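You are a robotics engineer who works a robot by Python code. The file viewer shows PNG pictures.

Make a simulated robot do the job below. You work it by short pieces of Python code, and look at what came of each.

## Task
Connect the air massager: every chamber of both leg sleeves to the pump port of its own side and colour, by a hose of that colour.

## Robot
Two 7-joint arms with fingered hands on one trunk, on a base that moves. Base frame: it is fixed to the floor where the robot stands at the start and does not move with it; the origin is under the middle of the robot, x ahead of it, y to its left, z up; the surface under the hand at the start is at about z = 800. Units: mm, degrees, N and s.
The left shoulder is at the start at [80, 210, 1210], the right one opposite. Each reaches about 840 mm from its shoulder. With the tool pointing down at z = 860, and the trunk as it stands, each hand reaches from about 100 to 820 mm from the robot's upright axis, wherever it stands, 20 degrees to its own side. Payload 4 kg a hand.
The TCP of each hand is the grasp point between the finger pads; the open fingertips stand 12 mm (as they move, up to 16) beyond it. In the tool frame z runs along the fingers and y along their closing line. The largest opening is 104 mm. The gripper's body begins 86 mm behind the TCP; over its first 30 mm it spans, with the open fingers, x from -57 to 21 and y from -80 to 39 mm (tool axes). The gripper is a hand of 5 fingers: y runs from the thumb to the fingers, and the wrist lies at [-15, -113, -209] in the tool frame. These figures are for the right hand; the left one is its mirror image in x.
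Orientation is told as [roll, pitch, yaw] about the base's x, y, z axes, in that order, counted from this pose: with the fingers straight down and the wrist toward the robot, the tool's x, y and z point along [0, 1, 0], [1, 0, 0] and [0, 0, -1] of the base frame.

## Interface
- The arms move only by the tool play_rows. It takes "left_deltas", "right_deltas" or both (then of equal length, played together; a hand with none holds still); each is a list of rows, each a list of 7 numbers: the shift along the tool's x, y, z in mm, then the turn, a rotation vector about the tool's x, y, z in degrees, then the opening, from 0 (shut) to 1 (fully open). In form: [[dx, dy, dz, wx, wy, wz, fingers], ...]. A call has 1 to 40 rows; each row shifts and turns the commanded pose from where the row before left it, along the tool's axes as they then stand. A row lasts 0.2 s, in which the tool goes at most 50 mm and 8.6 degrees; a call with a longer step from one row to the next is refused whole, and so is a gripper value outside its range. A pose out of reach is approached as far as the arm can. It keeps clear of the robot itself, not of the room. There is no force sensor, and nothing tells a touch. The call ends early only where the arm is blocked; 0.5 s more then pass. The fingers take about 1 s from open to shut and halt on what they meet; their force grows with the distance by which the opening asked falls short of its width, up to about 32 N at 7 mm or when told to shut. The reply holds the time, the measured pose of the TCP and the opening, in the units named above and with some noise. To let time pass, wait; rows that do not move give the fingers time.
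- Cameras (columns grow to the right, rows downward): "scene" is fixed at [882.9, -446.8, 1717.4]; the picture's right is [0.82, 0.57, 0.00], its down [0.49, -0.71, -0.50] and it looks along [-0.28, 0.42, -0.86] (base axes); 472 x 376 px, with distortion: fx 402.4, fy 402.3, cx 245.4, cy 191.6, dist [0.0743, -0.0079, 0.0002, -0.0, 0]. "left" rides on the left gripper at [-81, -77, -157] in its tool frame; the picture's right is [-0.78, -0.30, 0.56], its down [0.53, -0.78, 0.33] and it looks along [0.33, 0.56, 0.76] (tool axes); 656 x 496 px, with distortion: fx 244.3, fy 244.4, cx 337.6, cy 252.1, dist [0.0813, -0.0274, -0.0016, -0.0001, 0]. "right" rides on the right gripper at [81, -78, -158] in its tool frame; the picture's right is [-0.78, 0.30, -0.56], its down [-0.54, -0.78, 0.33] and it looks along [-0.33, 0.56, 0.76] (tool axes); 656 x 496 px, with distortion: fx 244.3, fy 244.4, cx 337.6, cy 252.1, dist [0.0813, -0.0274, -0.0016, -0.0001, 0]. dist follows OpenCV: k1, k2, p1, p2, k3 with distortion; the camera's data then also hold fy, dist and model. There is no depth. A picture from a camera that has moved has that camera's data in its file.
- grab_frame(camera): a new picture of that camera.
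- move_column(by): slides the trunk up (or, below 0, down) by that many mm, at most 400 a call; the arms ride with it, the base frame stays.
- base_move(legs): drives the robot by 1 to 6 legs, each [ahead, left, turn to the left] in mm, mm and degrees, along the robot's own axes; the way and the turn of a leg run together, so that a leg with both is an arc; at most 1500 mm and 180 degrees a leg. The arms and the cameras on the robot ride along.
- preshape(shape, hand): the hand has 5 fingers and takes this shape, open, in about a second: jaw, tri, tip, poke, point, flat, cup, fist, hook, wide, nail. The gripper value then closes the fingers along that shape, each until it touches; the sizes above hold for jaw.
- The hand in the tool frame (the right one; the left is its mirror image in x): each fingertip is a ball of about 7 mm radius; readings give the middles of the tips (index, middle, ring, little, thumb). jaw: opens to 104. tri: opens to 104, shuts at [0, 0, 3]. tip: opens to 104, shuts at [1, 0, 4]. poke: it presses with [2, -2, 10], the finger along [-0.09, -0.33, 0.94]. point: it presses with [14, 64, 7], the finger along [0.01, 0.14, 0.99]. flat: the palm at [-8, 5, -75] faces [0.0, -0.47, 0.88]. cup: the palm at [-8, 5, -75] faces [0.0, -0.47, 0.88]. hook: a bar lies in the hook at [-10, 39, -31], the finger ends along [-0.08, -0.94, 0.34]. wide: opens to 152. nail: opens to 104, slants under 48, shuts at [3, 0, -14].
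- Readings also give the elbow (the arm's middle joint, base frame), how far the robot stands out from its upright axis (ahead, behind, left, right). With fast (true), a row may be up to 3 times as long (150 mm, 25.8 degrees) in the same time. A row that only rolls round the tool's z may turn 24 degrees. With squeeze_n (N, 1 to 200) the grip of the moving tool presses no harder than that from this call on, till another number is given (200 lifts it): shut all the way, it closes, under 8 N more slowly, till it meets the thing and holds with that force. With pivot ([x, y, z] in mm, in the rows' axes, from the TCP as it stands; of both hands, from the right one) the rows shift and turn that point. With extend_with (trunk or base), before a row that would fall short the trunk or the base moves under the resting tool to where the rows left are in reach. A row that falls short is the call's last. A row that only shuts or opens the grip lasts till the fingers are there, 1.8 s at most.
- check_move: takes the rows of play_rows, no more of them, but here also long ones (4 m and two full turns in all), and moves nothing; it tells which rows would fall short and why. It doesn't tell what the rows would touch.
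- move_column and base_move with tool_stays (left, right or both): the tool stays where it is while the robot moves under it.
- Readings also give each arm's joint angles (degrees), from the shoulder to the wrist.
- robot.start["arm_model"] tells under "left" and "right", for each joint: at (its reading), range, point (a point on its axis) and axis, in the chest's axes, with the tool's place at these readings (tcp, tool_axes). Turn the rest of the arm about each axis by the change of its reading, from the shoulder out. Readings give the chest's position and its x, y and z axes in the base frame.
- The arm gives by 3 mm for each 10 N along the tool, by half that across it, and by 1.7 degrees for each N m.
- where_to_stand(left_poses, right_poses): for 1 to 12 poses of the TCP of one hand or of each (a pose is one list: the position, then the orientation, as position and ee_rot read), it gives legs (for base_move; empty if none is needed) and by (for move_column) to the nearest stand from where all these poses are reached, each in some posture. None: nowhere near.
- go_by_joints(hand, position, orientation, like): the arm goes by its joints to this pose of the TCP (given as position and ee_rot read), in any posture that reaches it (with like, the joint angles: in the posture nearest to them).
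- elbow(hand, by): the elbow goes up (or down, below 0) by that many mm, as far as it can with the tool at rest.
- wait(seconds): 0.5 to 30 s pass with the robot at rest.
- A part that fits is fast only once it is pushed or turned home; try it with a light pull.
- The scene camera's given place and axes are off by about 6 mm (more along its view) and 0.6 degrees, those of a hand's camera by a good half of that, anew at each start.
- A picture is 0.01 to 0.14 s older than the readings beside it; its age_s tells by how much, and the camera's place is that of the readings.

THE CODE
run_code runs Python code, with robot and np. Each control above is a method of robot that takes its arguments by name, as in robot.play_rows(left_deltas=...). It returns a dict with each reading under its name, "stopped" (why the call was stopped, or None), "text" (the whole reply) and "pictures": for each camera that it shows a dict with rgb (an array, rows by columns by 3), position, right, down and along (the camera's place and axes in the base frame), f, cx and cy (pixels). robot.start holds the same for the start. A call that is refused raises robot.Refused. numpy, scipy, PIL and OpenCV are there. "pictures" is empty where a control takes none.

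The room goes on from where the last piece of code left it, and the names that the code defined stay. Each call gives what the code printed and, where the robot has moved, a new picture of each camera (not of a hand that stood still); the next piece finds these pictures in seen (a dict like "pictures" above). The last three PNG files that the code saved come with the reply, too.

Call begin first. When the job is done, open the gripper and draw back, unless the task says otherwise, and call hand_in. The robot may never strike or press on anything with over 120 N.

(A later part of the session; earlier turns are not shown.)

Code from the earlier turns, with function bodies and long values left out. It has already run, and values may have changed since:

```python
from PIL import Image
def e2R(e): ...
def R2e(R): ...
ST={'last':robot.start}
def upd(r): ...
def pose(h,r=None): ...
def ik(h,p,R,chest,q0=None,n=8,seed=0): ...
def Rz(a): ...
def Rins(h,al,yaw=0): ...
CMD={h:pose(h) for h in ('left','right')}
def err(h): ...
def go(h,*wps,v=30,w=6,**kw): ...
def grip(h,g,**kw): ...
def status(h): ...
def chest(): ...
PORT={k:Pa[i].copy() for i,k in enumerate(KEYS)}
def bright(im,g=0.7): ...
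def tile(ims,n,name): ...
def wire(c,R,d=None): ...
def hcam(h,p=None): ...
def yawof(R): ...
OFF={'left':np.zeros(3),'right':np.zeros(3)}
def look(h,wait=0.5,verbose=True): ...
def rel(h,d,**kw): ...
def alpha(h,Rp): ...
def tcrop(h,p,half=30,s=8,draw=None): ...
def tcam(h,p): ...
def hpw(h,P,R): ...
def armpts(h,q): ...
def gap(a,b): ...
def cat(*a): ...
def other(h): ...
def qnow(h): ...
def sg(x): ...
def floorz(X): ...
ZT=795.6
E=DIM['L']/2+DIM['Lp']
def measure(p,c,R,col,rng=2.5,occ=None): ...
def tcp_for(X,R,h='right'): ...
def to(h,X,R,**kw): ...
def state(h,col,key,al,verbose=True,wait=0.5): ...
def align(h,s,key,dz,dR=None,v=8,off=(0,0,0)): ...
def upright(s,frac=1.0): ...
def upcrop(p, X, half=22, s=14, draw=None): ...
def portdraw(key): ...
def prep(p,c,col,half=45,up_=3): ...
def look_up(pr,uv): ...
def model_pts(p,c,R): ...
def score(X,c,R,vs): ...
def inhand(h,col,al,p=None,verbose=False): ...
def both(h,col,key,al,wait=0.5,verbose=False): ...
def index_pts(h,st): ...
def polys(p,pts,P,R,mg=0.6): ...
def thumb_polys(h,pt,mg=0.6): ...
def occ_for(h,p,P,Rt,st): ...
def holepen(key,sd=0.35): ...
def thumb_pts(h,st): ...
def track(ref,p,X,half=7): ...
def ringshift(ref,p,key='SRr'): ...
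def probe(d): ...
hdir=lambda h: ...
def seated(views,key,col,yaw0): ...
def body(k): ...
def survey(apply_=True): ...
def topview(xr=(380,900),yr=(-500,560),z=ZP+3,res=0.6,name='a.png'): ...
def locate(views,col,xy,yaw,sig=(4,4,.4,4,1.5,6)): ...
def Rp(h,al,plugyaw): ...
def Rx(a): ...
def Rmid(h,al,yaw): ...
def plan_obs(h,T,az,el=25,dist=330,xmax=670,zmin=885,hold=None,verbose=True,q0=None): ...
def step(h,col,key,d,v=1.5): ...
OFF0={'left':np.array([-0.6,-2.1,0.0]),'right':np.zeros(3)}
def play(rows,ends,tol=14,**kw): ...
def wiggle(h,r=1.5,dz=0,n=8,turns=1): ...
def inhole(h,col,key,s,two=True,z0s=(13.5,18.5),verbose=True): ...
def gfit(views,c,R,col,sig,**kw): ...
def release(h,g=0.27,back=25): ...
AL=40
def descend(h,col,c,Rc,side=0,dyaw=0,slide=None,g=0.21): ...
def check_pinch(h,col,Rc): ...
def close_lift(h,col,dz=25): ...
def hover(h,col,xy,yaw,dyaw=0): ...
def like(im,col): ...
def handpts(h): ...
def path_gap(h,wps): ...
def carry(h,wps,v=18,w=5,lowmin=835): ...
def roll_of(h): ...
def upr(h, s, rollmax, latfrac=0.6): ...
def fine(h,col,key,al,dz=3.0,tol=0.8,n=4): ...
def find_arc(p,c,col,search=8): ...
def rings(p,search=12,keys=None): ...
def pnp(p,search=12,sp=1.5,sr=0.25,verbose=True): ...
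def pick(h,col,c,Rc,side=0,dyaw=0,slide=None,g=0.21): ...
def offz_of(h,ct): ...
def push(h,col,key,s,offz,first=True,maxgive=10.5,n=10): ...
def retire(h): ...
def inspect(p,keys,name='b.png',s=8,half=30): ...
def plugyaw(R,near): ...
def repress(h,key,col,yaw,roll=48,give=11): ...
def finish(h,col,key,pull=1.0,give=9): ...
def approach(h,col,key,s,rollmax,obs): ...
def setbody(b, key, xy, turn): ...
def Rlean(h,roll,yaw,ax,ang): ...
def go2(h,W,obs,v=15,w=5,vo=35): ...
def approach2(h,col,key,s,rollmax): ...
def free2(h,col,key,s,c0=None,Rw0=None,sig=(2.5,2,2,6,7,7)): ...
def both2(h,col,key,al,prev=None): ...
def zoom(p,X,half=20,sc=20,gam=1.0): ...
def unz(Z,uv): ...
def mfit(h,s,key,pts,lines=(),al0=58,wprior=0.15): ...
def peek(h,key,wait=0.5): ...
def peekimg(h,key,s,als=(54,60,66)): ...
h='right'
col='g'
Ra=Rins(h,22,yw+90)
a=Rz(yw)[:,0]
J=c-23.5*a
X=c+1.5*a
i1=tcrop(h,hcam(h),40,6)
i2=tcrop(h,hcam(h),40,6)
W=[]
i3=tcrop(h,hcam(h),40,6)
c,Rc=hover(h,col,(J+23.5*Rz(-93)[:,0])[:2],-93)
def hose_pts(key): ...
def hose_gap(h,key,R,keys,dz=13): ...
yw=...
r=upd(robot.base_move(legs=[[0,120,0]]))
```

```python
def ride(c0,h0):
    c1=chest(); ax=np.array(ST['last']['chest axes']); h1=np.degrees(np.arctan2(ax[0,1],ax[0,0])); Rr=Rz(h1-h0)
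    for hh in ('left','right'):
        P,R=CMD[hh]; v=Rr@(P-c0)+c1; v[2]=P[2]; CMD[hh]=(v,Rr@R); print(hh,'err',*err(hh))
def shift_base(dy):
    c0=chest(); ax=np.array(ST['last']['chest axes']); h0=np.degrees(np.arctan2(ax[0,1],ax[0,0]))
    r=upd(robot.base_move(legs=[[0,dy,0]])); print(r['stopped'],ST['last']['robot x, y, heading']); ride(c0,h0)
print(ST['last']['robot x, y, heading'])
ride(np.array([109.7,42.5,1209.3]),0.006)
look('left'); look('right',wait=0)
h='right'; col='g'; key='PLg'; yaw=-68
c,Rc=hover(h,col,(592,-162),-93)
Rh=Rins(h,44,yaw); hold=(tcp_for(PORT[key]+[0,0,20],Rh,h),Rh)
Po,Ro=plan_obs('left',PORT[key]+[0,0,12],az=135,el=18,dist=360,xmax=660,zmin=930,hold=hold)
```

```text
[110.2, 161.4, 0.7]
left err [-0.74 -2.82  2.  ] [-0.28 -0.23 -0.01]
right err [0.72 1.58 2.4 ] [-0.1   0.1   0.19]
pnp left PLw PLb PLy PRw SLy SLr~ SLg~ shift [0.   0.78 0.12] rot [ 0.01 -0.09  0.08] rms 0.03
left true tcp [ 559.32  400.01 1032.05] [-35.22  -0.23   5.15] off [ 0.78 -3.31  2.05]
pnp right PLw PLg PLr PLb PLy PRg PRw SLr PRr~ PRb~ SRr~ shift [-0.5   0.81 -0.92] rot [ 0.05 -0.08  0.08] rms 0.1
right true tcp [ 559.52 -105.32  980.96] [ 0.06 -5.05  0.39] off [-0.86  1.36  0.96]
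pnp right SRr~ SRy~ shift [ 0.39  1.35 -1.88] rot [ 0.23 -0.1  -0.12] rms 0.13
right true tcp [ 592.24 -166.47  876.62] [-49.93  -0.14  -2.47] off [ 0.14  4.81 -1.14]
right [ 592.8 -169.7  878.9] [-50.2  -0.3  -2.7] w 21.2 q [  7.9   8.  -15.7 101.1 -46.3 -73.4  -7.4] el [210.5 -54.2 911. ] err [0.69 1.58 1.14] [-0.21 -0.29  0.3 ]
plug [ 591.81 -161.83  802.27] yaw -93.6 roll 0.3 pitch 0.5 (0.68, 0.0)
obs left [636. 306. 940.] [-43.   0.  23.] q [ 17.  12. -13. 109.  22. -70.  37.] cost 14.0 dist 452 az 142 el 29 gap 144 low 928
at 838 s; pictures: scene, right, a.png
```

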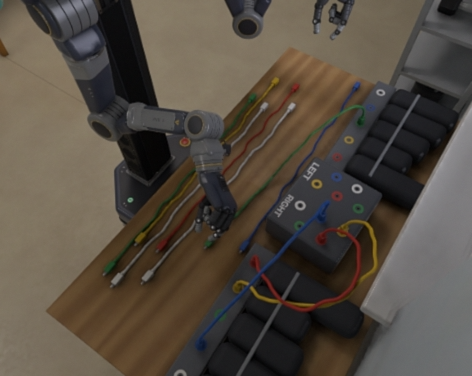

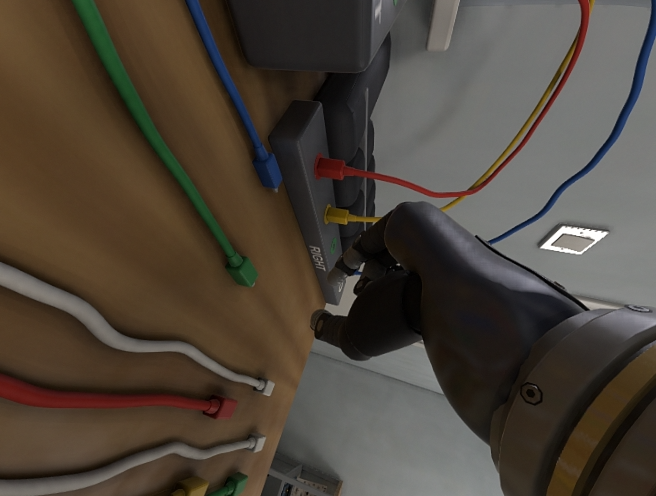

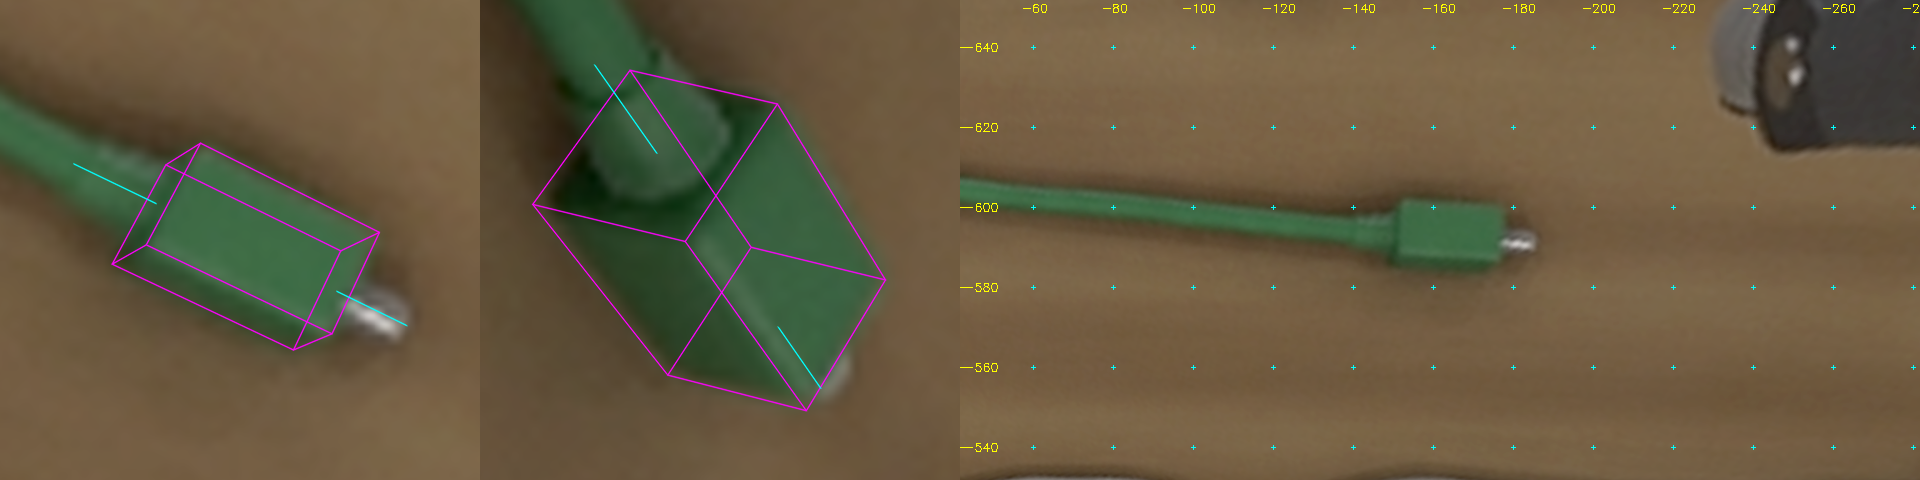

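```python
WPS=[((595,-155,900),Rp(h,AL,-93)),((655,-90,1030),Rmid(h,42,yaw)),((775,20,1115),Rlean(h,30,yaw,[1,0,0],-40)),((840,105,1040),Rins(h,28,yaw))]
def ikpath(h,WPS):
    q=qnow(h); ok=True
    for X,R in WPS:
        r=ik(h,tcp_for(X,R,h),R,chest(),q0=q,n=1); q=r[0]; print(X,q.round(),round(float(r[1]),1),round(float(r[2]),1)); ok&=r[1]<0.5 and q[3]>22
    return ok
assert ikpath(h,WPS)
al=pick(h,col,c,Rc); status(h)
WPS[0]=(WPS[0][0],CMD[h][1])
carry(h,WPS,v=20,w=6)
f=ST['last'][h+'_fingertips']; print(f[0],f[4])
pr=hcam('left'); Image.fromarray(bright(pr['rgb'])).save('b.png')
```

```text
(595, -155, 900) [-32.  13.  25. 102. -52. -75. -13.] 0.0 40.3
(655, -90, 1030) [  -4.    6.  -19.   94. -106.  -61.   73.] 0.0 53.0
(775, 20, 1115) [-33.  60.  10.  62. -79. -85.  66.] 0.0 29.8
(840, 105, 1040) [-36.  76.  41.  39. -74. -74.  87.] 0.0 37.3
plug from pinch (along, across, up) [ 3.09  1.29 -1.11] (0.61, 0.0) err [-1.03 -0.44  1.79] [-0.32 -0.28  0.36]
held [ 1.   -0.01  1.53] [37.85  7.07] (0.55, 0.6) [1.1, 9.9, 3.8] [0.2, -11.7, 2.9]
right [ 589.6 -156.7  833.6] [-50.1  -0.3  -3.2] w 6.8 q [  6.4   5.3 -16.5  94.8 -50.5 -69.6   1.4] el [194.3 -56.7 908.9] err [-0.93  0.96 -0.01] [-0.12 -0.29  0.36]
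path gap, low 207 854
right [ 836.9  108.6 1047.5] [ 27.8   0.  -67.8] w 7.4 q [-26.2  71.3   8.2  41.6 -44.8 -84.7  92. ] el [ 432.    75.1 1094.5] err [-0.73  2.73  0.57] [-0.08  0.19  0.2 ]
[1.4, 11.5, 4.5] [-0.4, -11.8, 1.9]
at 854 s; pictures: scene, right, a.png, b.png
```

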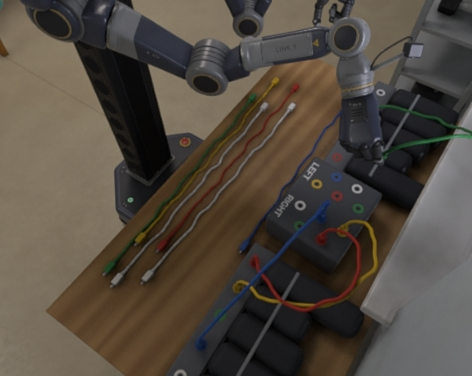

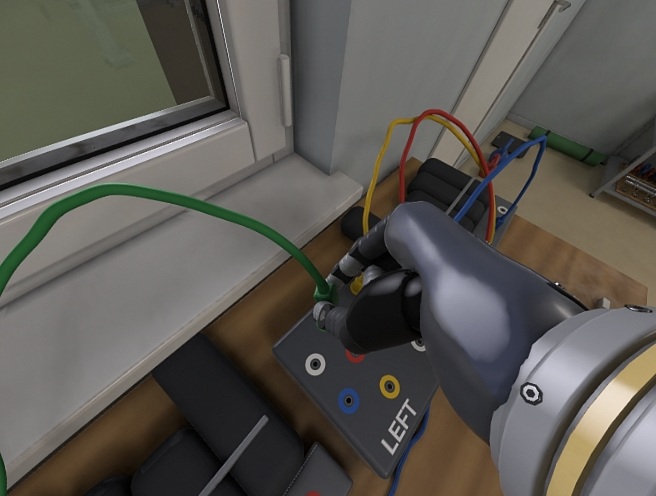

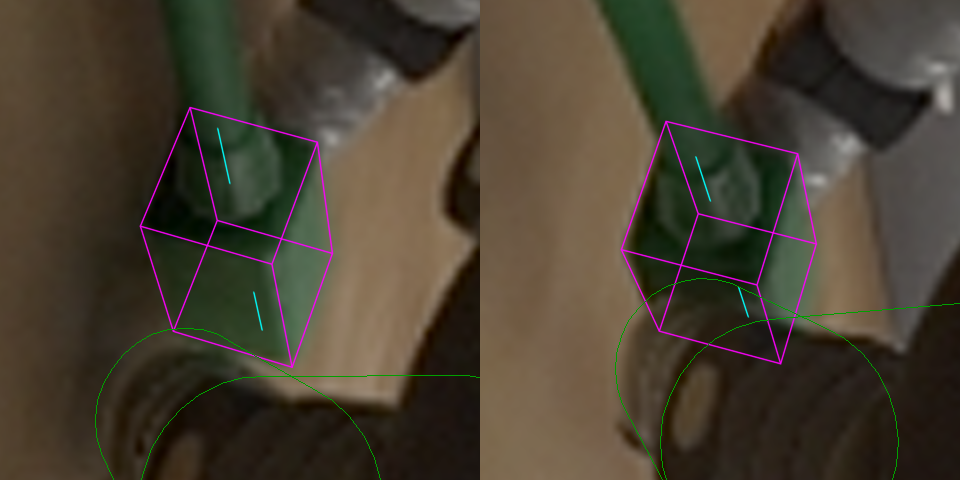

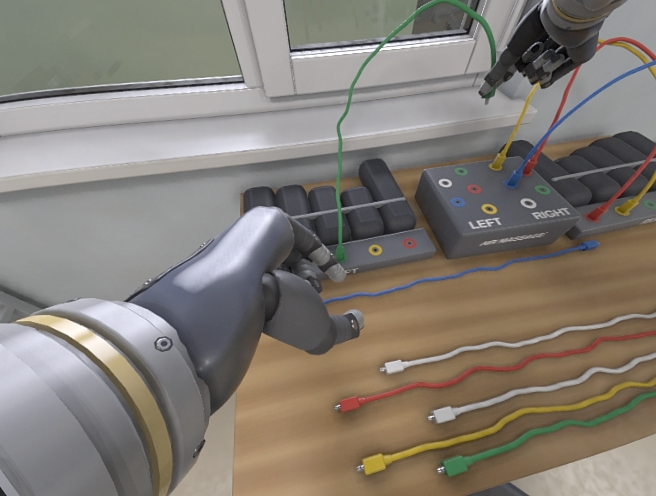

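```python
def approach3(h,key,s,rollmax):
    col=key[2]
    align(h,s,key,15,upr(h,s,rollmax,0.7),v=10)
    s=both2(h,col,key,s['al']); i1=s['imgs']; ST['oz']=offz_of(h,s['ct'])
    align(h,s,key,3.5,upr(h,s,rollmax,0.5),v=6); prev=s
    s=peek(h,key); s=refit(h,key,s,prev); OFF0[h]=s['P']-CMD[h][0]
    print('oz',ST['oz'],offz_of(h,s['ct']),'roll',roll_of(h)); tile(i1+s['imgs'],3,'a.png'); return s
def refit(h,key,s,prev,sig=(1.2,0.7,1.2,3,3,3)):
    c,R,im=free2(h,key[2],key,s,s['P']+s['Rt']@prev['ct'],s['Rt']@prev['Rpt'],sig=sig)
    s['cw'],s['Rw']=c,R; s['d']=c+E*R[:,0]-PORT[key]; s['ct']=s['Rt'].T@(c-s['P']); s['Rpt']=s['Rt'].T@R; s['al']=alpha(h,s['Rpt'])[0]; s['imgs']=im; return s
Rh=Rins(h,43,yaw)
print(path_gap('left',[(Po,Ro)]))
go2(h,[(tcp_for(PORT[key]+[0,3,58],Rh,h),Rh)],[(Po,Ro)])
s=state(h,col,key,al+6); print(ST['last'][h+'_fingertips'][4])
if np.linalg.norm(s['d'][:2])<15 and 30<s['al']<56: s=approach3(h,key,s,46)
else: Image.fromarray(s['img']).save('a.png')
```

```text
(128, 970)
pnp right PLw PLr PLb PLy~ SRr~ SRg~ shift [ 1.6   0.9  -0.22] rot [0.03 0.01 0.05] rms 0.14
right true tcp [847.61  81.78 945.88] [ 42.95  -0.18 -67.77] off [-0.29  0.99  1.37]
in hand [-1.74  1.65  9.9 ] [45.38  1.84] n [] | tip-port [ 0.84  3.63 34.49] axis [-0.03 -0.05 -1.  ] | err [-0.6  0.5  1.5] [-0.22  0.02  0.2 ]
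[-0.4, -11.8, 1.9]
in hand [-1.64  1.61  9.38] [43.42  3.51] n [] | tip-port [ 1.3  -0.39 14.43] axis [ 0.05 -0.02 -1.  ] | err [-0.82  1.94  0.36] [-0.12 -0.02  0.17]
free fit: centre [-0.03  0.46 36.8 ] axis [ 0.02  0.01 -1.  ] tip [ 0.41  0.67 14.11] in hand [-1.92  1.19  9.53] [44.24  1.27] (0.47, 0.0)
pinch-port [-1.7  -1.36 28.39] give [3.18 0.67 1.47] index [1.3, 10.1, 5.5] thumb [6.5, -12.1, 2.3] e [ 44.08   1.03 -67.73]
free fit: centre [ 1.62 -0.67 26.62] axis [-0.06  0.08 -1.  ] tip [0.22 1.1  4.03] in hand [-0.43  2.35 10.58] [45.64 -4.46] (0.4, 0.0)
oz -1.9889497271154373 -1.7694706703752126 roll 44.20573335296939
at 862 s; pictures: scene, right, left, a.png
```

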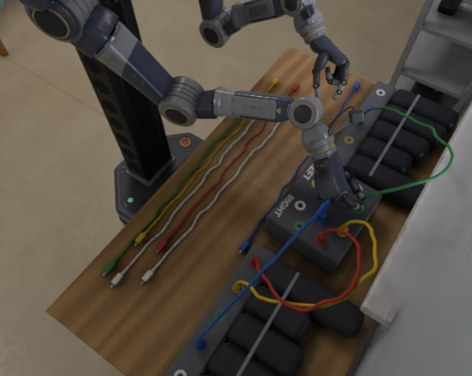

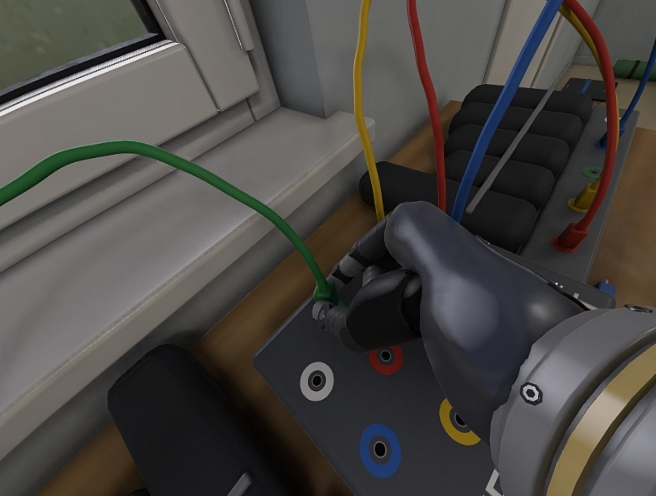

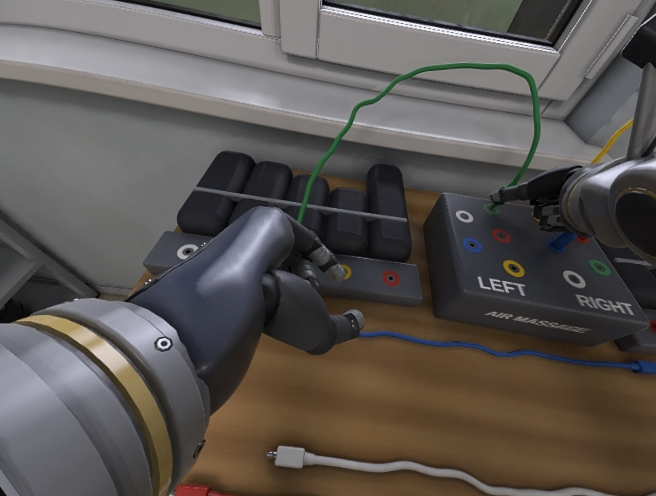

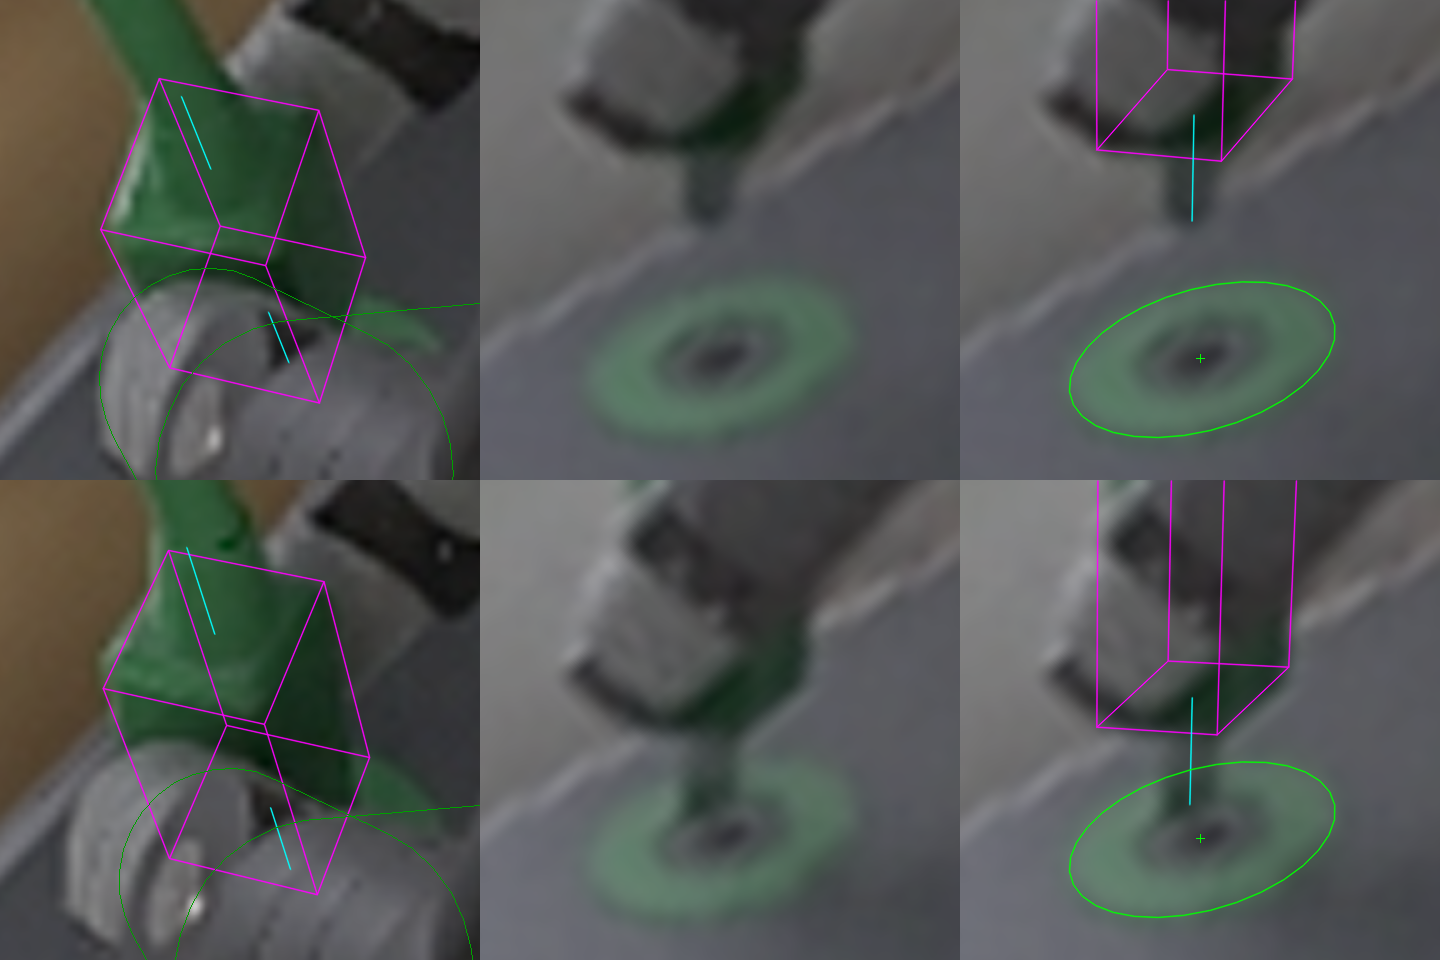

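```python
s=step(h,col,key,[-0.7,-1.1,-6.0],v=3); f=ST['last'][h+'_fingertips']; print(f[0],f[4]); tile(s['himgs'],3,'a.png')
```

```text
in hole: gap 8.2 centre [-0.77 -1.46] in hand [-1.76  2.96 10.35] cands [(0.42, 8.2), (0.416, 7.2)]
   pinch-port [-3.29 -1.18 23.25] give [-0.91  1.28  0.84]
[0.8, 11.7, 4.9] [0.5, -10.4, 2.0]
at 864 s; pictures: scene, right, a.png
```

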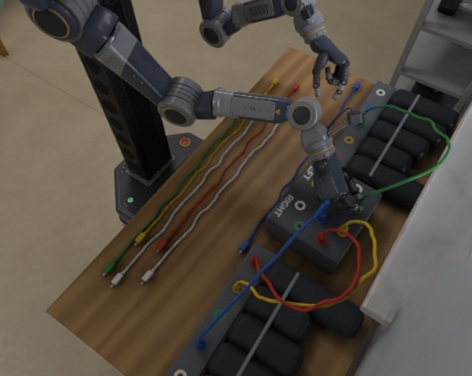

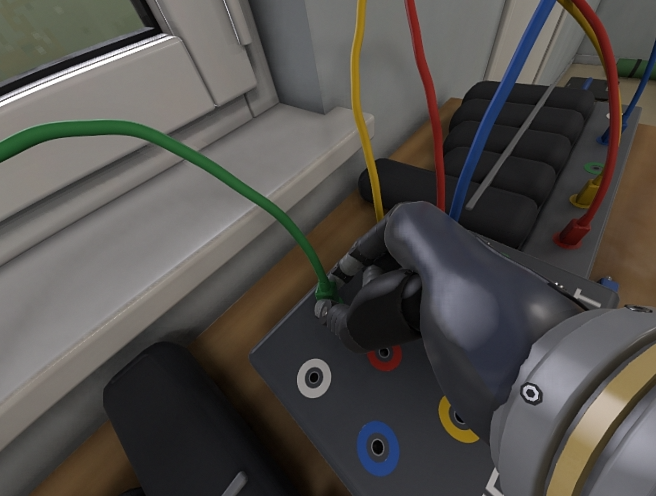

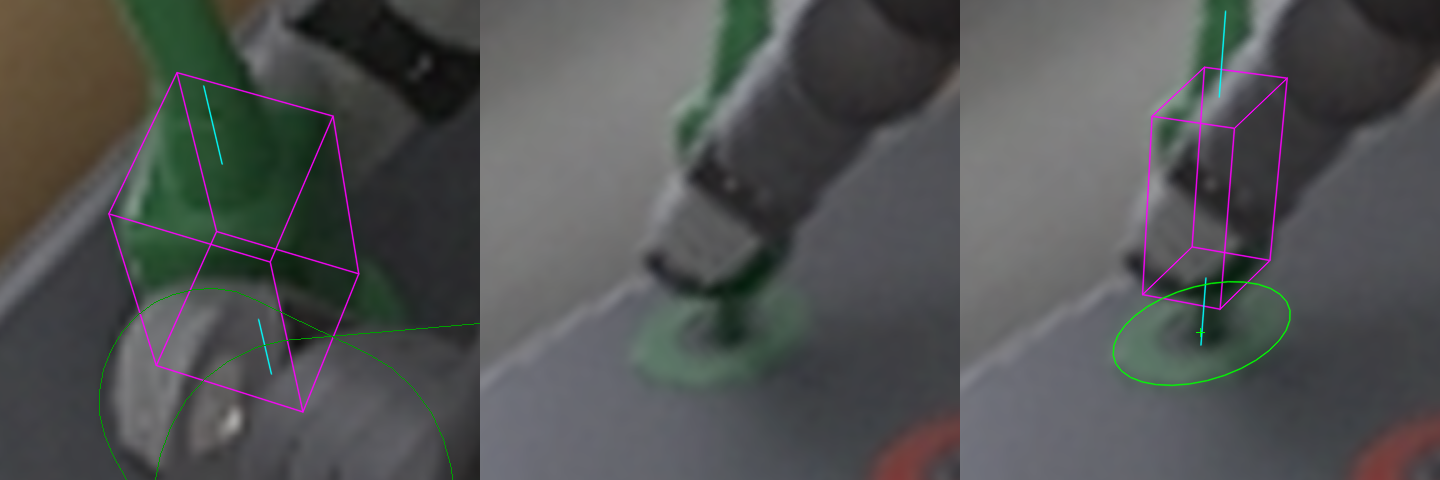

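```python
s=step(h,col,key,[0.6,0.8,-2.5],v=2); i1=s['himgs']
s=push(h,col,key,s,ST['oz'],first=False); status(h)
```

```text
in hole: gap 6.6 centre [ 0.1  -1.32] in hand [-2.02  2.5   9.67] cands [(0.413, 6.6), (0.413, 6.5)]
   pinch-port [-1.63 -1.22 21.37] give [0.17 0.41 1.48]
in hole: gap 5.4 centre [-0.06 -1.75] in hand [-2.17  2.76 10.42] cands [(0.416, 5.4), (0.416, 5.5)]
   pinch-port [-2.27 -1.58 20.79] give [-0.41 -0.87  1.9 ]
   depth by hand: gap 6.3
in hole: gap 5.9 centre [-0.1  -1.27] in hand [-1.95  2.62  9.77] cands [(0.417, 5.9), (0.417, 5.6)]
   pinch-port [-2.   -1.1  20.64] give [-0.2  -1.61  3.23]
   depth by hand: gap 6.2
in hole: gap 5.2 centre [ 0.74 -0.96] in hand [-1.04  2.6   8.69] cands [(0.41, 5.2), (0.41, 5.3)]
   pinch-port [-1.06 -0.74 18.5 ] give [ 0.67 -2.14  4.59]
   depth by hand: gap 4.0
in hole: gap 4.0 centre [ 0.37 -1.44] in hand [-0.96  3.17  8.93] cands [(0.401, 4.0), (0.401, 4.1)]
   pinch-port [-1.86 -0.77 17.43] give [ 0.36 -2.83  7.  ]
   depth by hand: gap 2.9
in hole: gap 0.5 centre [-0.31 -0.68] in hand [-1.23  3.2   8.32] cands [(0.389, 0.5), (0.388, 0.6)]
   pinch-port [-1.97  0.26 13.67] give [ 0.5  -2.8   6.74]
   depth by hand: gap -0.8
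in hole: gap -0.5 centre [ 0.34 -0.19] in hand [-1.3   3.35  8.48] cands [(0.377, -0.5), (0.371, 3.0)]
   pinch-port [-1.44  0.86 12.86] give [ 1.  -2.2  9.4]
   depth by hand: gap -1.6
HOME
right [845.9  78.9 901.3] [ 44.9   0.9 -68. ] w 7.7 q [-23.3  46.5   8.   49.8 -46.4 -56.9 112. ] el [374.5  37.4 988.4] err [ 0.42 -1.09 11.95] [-0.18 -0.82 -0.01]
at 876 s; pictures: scene, right, a.png
```

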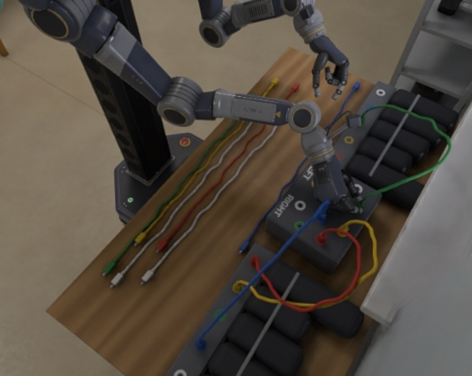

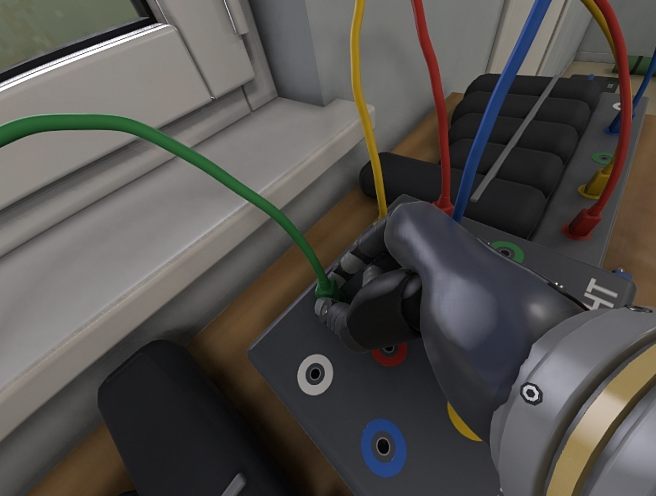

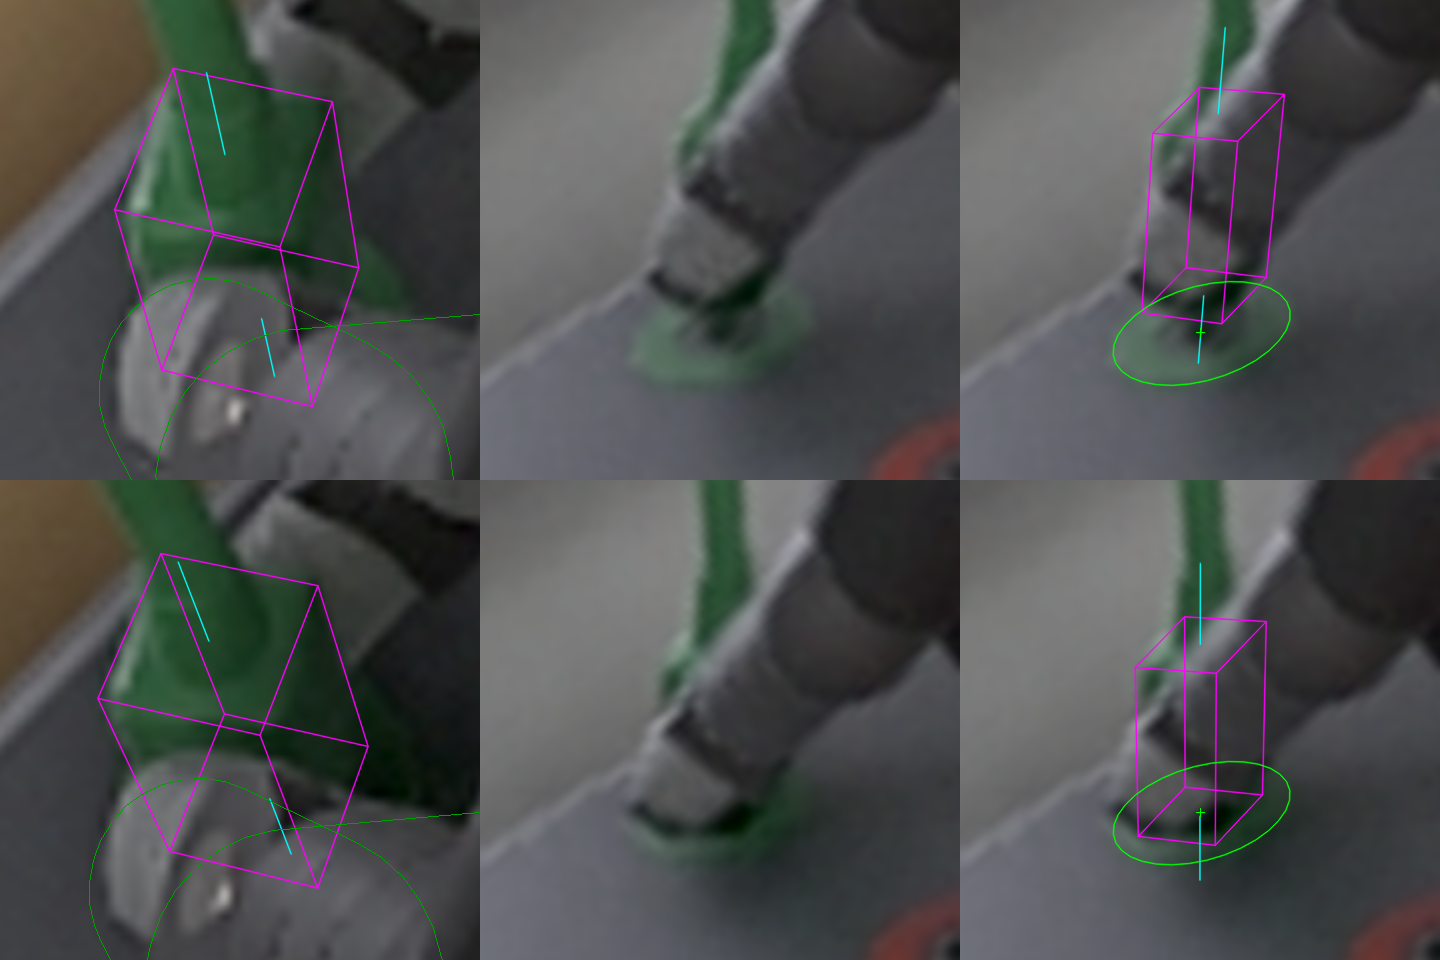

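```python
rel(h,[0.3,-1.2,0],v=2)
finish(h,col,key); status(h)
```

```text
press 12.8/9.3  pull 14.1/-0.6  press 12.9/9.2 (pinch height/give)
pnp right PLw PLb PLy PLg~ PLr~ PRy~ SRg~ shift [ 1.71  1.17 -0.5 ] rot [ 0.13  0.15 -0.04] rms 0.06
right true tcp [781.02  51.01 956.51] [ 44.03   1.45 -67.81] off [-0.52  0.04 -0.34]
pnp left PLw PLr PLb PLy PRg PRw SLr PLg~ PRy~ PRb~ SLw~ shift [-0.9   1.7  -1.46] rot [ 0.03 -0.11 -0.04] rms 0.08
left true tcp [635.23 302.65 941.32] [-43.23   0.14  22.6 ] off [-1.05 -3.04  0.99]
PLg gap -0.5 centre [-0.01 -0.28] axis [ 0.    0.01 -1.  ] score 0.54
right [779.9  51.5 956.5] [ 44.1   1.6 -67.7] w 29.2 q [-25.3  37.3   9.7  77.6 -39.3 -70.9  97.2] el [332.1  26.4 960.4] err [-1.64  0.53 -0.36] [0.17 0.18 0.3 ]
at 887 s; pictures: scene, right, b.png
```

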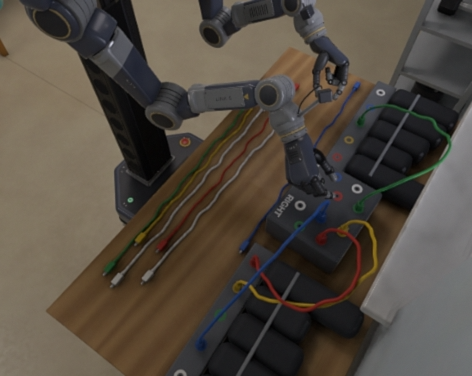

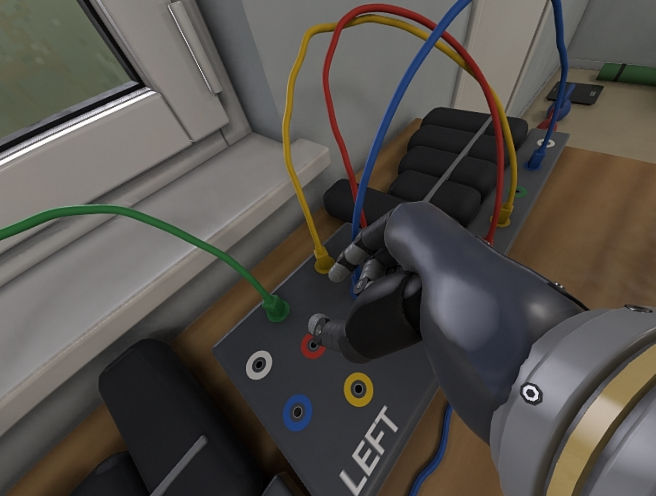

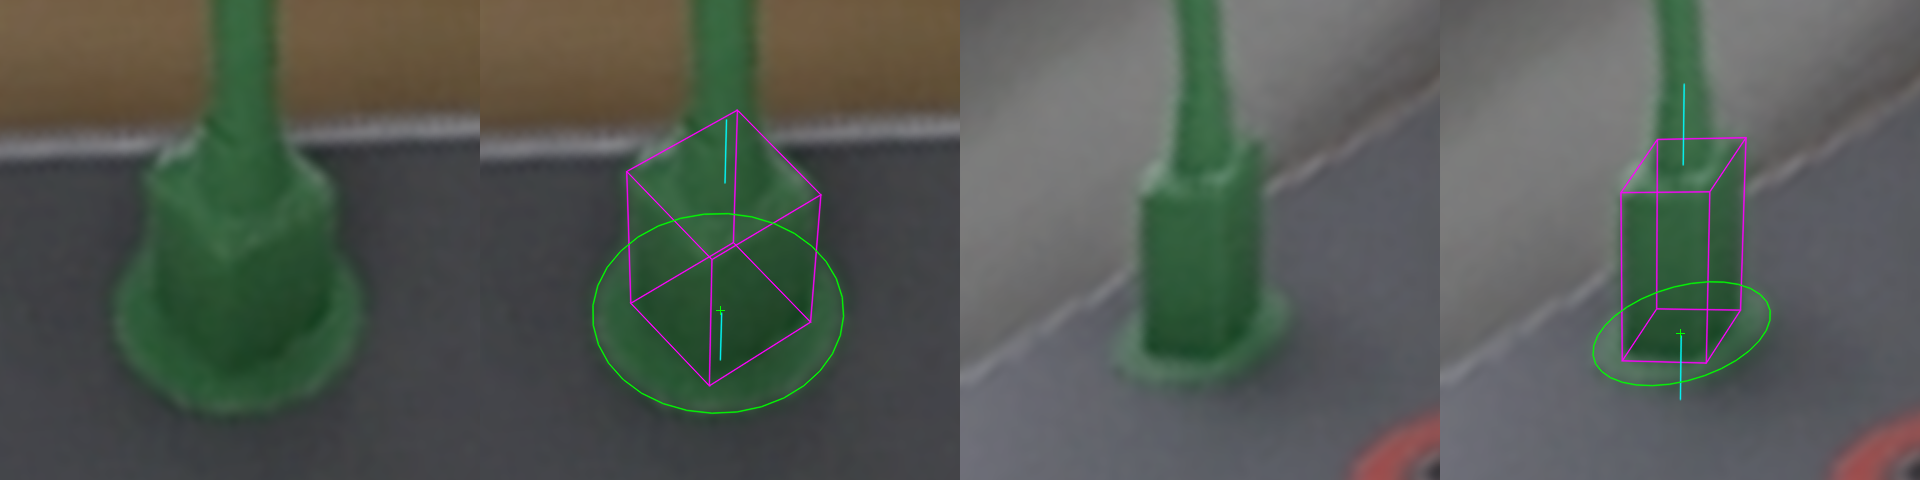

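```python
go('right',([690,40,1010],Rins('right',42,-55)),([570,-60,1030],Rins('right',38,-10)),v=30,w=7); status('right')
h='left'; col='w'; key='SLw'
print(path_gap(h,[([545,330,965],e2R([0,-5,0]))]))
c,Rc=hover(h,col,(532,328),90)
```

```text
right [ 568.9  -60.8 1031.9] [37.9  0.2 -9.7] w 29.2 q [   6.9   29.3   25.3  117.2   33.8 -112.1   12.9] el [320.3 -54.6 938.6] err [-1.1 -0.8  1.9] [-0.06  0.21  0.3 ]
(282, 970)
pnp left SLr~ shift [ 0.49 -2.6  -0.38] rot [0.44 0.05 0.04] rms 0.04
left true tcp [535.   336.84 879.24] [49.71 -0.11 -0.46] off [ 2.32 -7.08  0.14]
left [534.1 339.7 881.6] [49.8 -0.1  0. ] w 21.5 q [ -0.8   9.7 -41.8 102.1 -53.6 -99.4  10.3] el [220.7 384.3 911.9] err [ 1.42 -4.22  2.5 ] [-0.2 -0.1 -0. ]
plug [535.1  326.85 802.37] yaw 89.3 roll -2.4 pitch -0.2 (0.56, 0.0)
at 896 s; pictures: scene, right, left, a.png
```

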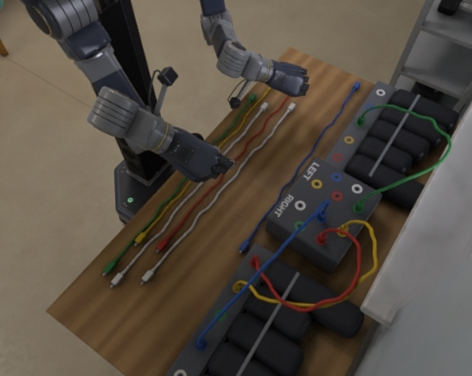

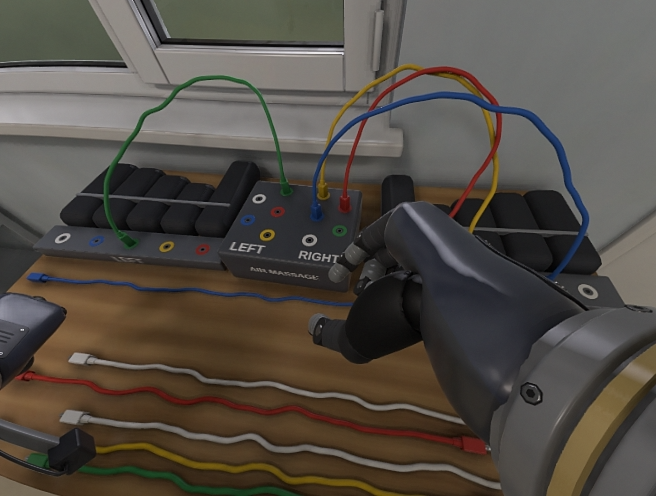

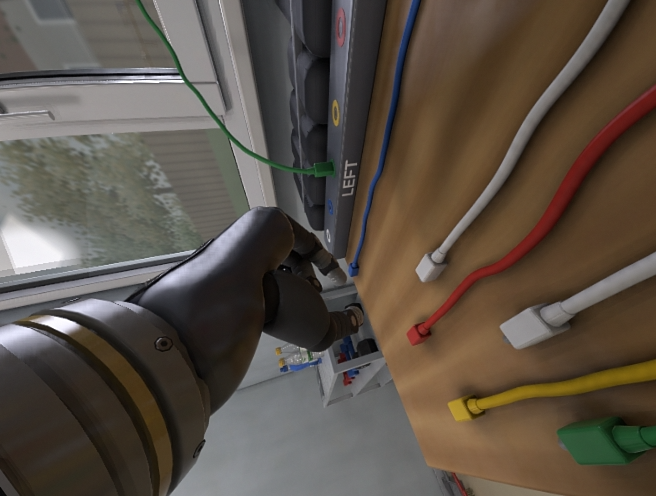

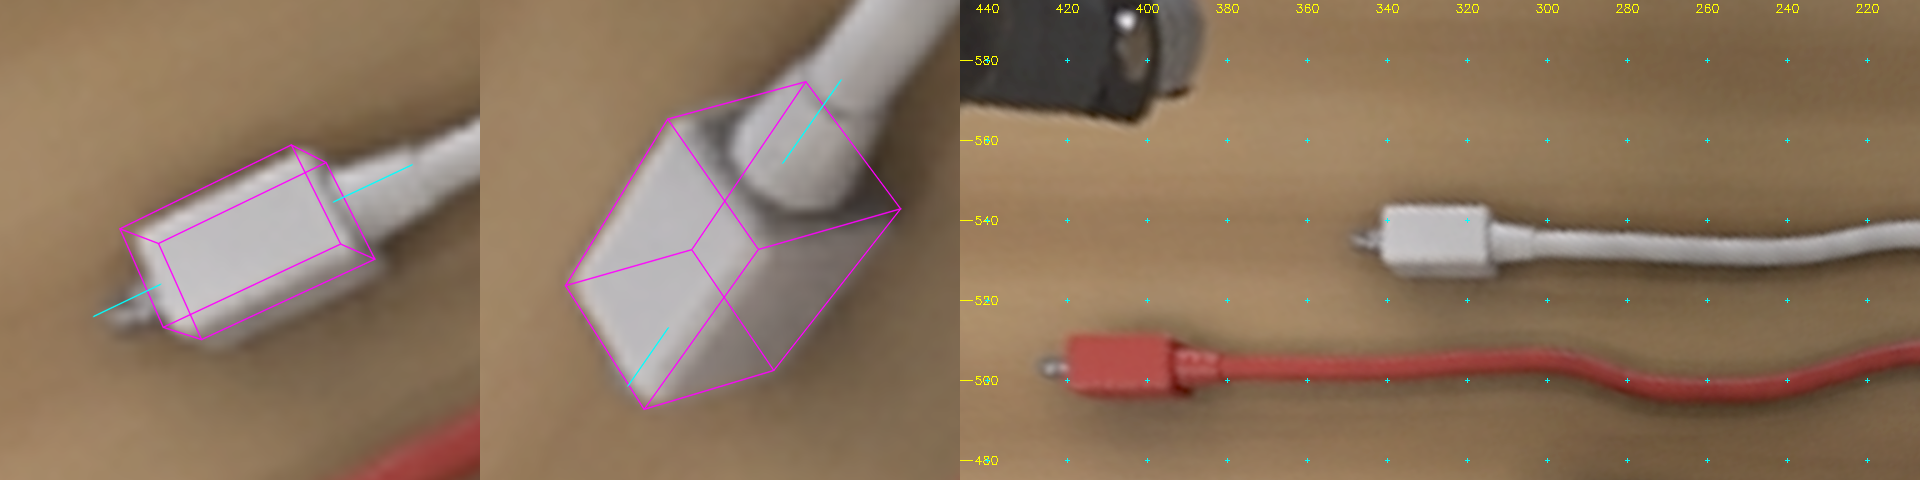

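```python
yaw=68
Rh=Rins(h,48,yaw); hold=(tcp_for(PORT[key]+[0,0,20],Rh,h),Rh)
Po,Ro=plan_obs('right',PORT[key]+[0,0,12],az=-128,el=24,dist=380,xmax=630,zmin=955,hold=hold)
WPS=[((c[0]+5,c[1],880),Rp(h,AL,90)),((640,490,1000),Rmid(h,42,yaw)),((722,520,930),Rins(h,43,yaw))]
assert ikpath(h,WPS)
al=pick(h,col,c,Rc,side=0.5); status(h)
WPS[0]=(WPS[0][0],CMD[h][1])
carry(h,WPS,v=22,w=6)
s=state(h,col,key,al+3); print(ST['last'][h+'_fingertips'][4]); Image.fromarray(s['img']).save('b.png'); print(path_gap('right',[(Po,Ro)]))
```

```text
obs right [588. 153. 967.] [ 7. -1.  7.] q [ 11.  41. -50. 106.  15. -96.  43.] cost 17.3 dist 478 az -127 el 37 gap 58 low 954
(np.float64(540.0991750927419), np.float64(326.8515530122367), 880) [-48.  10.   9.  99. -60. -94.   7.] 0.0 20.7
(640, 490, 1000) [ -36.   -2.   29.   95. -114.  -48.   87.] 0.0 50.2
(722, 520, 930) [-16.  29.  44.  92. -15. -59.  49.] 0.0 54.9
plug from pinch (along, across, up) [ 4.25  2.5  -1.26] (0.35, 0.0) err [ 2.8  -6.34  3.28] [-0.1  -0.4   0.18]
plug from pinch (along, across, up) [ 3.26  2.79 -1.6 ] (0.34, 0.0) err [ 2.58 -5.89  3.29] [-0.1  -0.3   0.28]
held [ 0.3  -0.13  5.02] [36.   7.6] (0.32, 0.0) [-1.2, 9.6, 4.1] [-2.9, -12.4, 3.3]
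left [534.6 322.8 832.9] [49.7 -0.2 -0.4] w 8.0 q [ -2.8   8.3 -42.1  93.4 -53.9 -95.1  19. ] el [214.3 382.3 909.3] err [ 1.98 -6.39  1.29] [-0.3  -0.2   0.28]
path gap, low 156 852
left [719.3 515.6 935.6] [-43.6   0.1  68. ] w 5.9 q [ 23.9  23.7 -11.2  93.3  -7.7 -63.2  71.7] el [276.3 418.5 928.3] err [ 0.09 -4.88  1.75] [-0.32 -0.52  0.  ]
pnp left SLb SLw SLg~ shift [-0.92 -0.39 -1.57] rot [-0.04 -0.16  0.13] rms 0.09
left true tcp [720.58 514.52 934.91] [-43.34  -0.17  68.05] off [ 1.37 -5.96  1.07]
in hand [-4.08  0.58  8.71] [57.99  0.03] n [] | tip-port [-7.61 10.96 83.47] axis [-0.23  0.1  -0.97] | err [-0.01 -5.18  1.55] [-0.22 -0.56 -0.  ]
[-2.4, -10.8, 1.6]
(192, 1029)
at 913 s; pictures: scene, left, a.png, b.png
```

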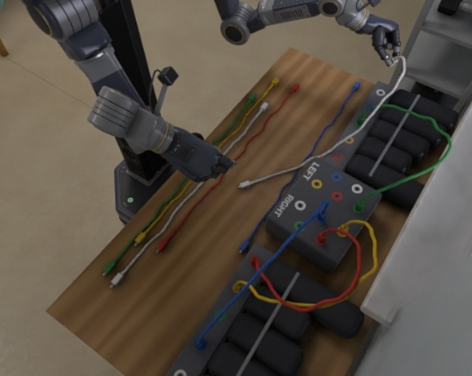

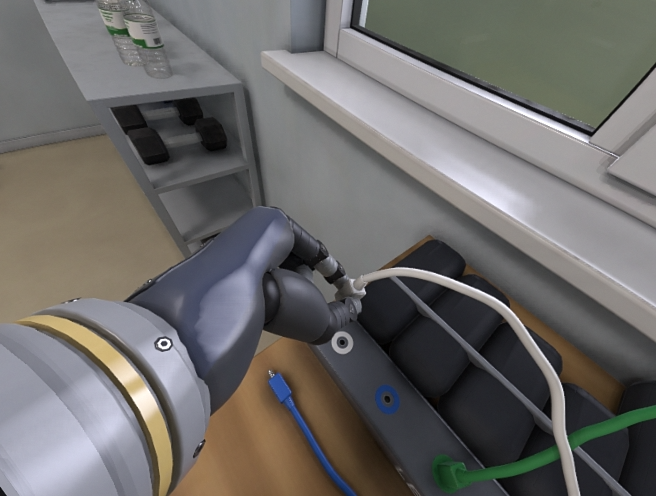

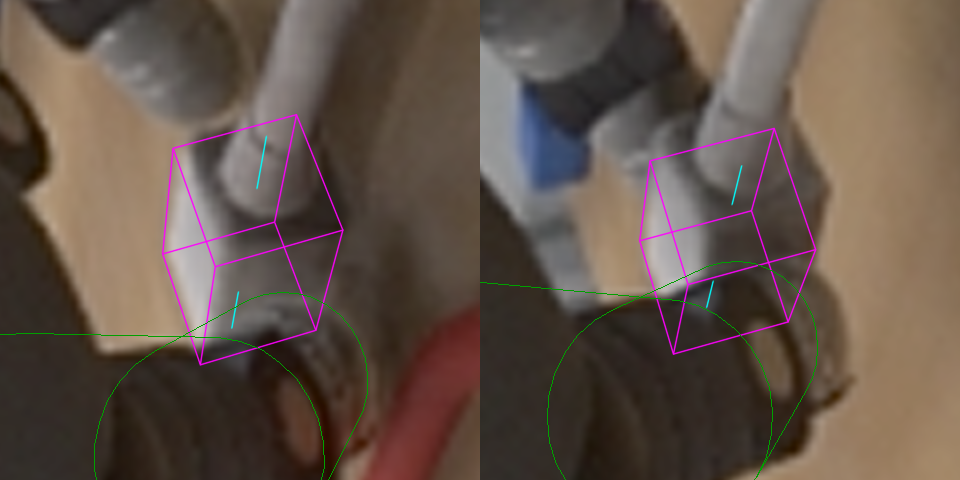

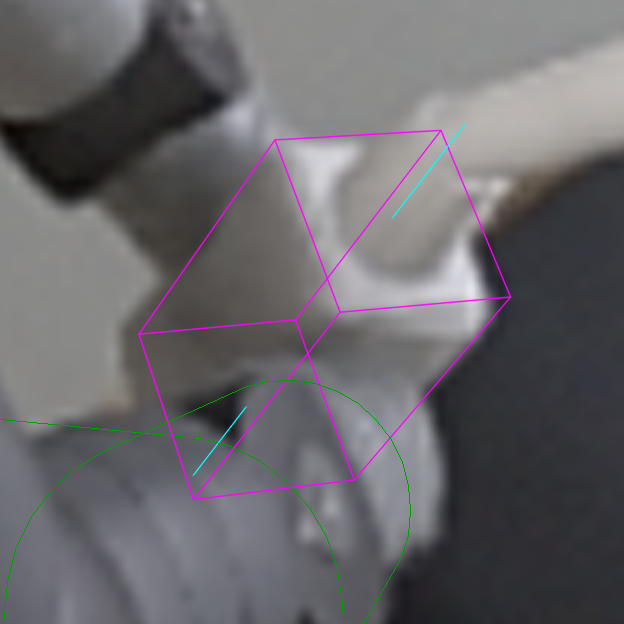

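```python
yaw=85
Rh=Rins(h,57,yaw); hold=(tcp_for(PORT[key]+[0,0,20],Rh,h),Rh)
Po,Ro=plan_obs('right',PORT[key]+[0,0,12],az=-118,el=24,dist=380,xmax=640,zmin=950,hold=hold,q0=np.array([-13,7,-16,98,32,-23,21.]))
print(path_gap('right',[(Po,Ro)]),path_gap(h,[hold]))
```

```text
obs right [606. 281. 967.] [ 60. -26.  -2.] q [-13.   8. -17.  96.  34. -22.  20.] cost 11.7 dist 463 az -130 el 29 gap 70 low 948
(161, 950) (406, 858)
at 913 s; pictures: none, as the robot has not moved
```

```python
yaw=79; Rh=Rins(h,56,yaw)
go2(h,[(tcp_for(PORT[key]+[0,0,40],Rh,h)-OFF[h],Rh)],[(Po,Ro)],v=10,vo=45)
s=peek(h,key); s=peekimg(h,key,s,als=(56,63,70))
X=s['cw']; tile(s['imgs'][:1]+[upcrop(s['po'],X,16,15),upcrop(s['po'],X,16,15,wire(s['cw'],s['Rw'])+portdraw(key))],3,'a.png')
```

```text
pinch-port [ 0.07  0.63 40.56] give [ 0.25 -2.35  1.61] index [-0.8, 6.4, 4.4] thumb [11.9, -6.7, 0.0] e [-55.92  -0.05  79.12]
free fit: centre [ 1.22  1.07 41.48] axis [-0.02 -0.01 -1.  ] tip [ 0.77  0.89 18.78] in hand [-0.74  1.25  5.06] [56.95 -0.69] (0.21, 2.3)
free fit: centre [ 0.17  0.96 41.02] axis [-0.18 -0.02 -0.98] tip [-3.97  0.39 18.71] in hand [0.2  0.94 4.47] [65.98 -3.42] (0.21, 3.0)
free fit: centre [-0.49  1.22 40.87] axis [-0.25 -0.02 -0.97] tip [-6.06  0.66 18.87] in hand [0.72 1.08 3.98] [69.62 -4.1 ] (0.21, 0.1)
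best [ 0.77  0.89 18.78] 56.94859481775949
at 917 s; pictures: scene, right, left, a.png
```

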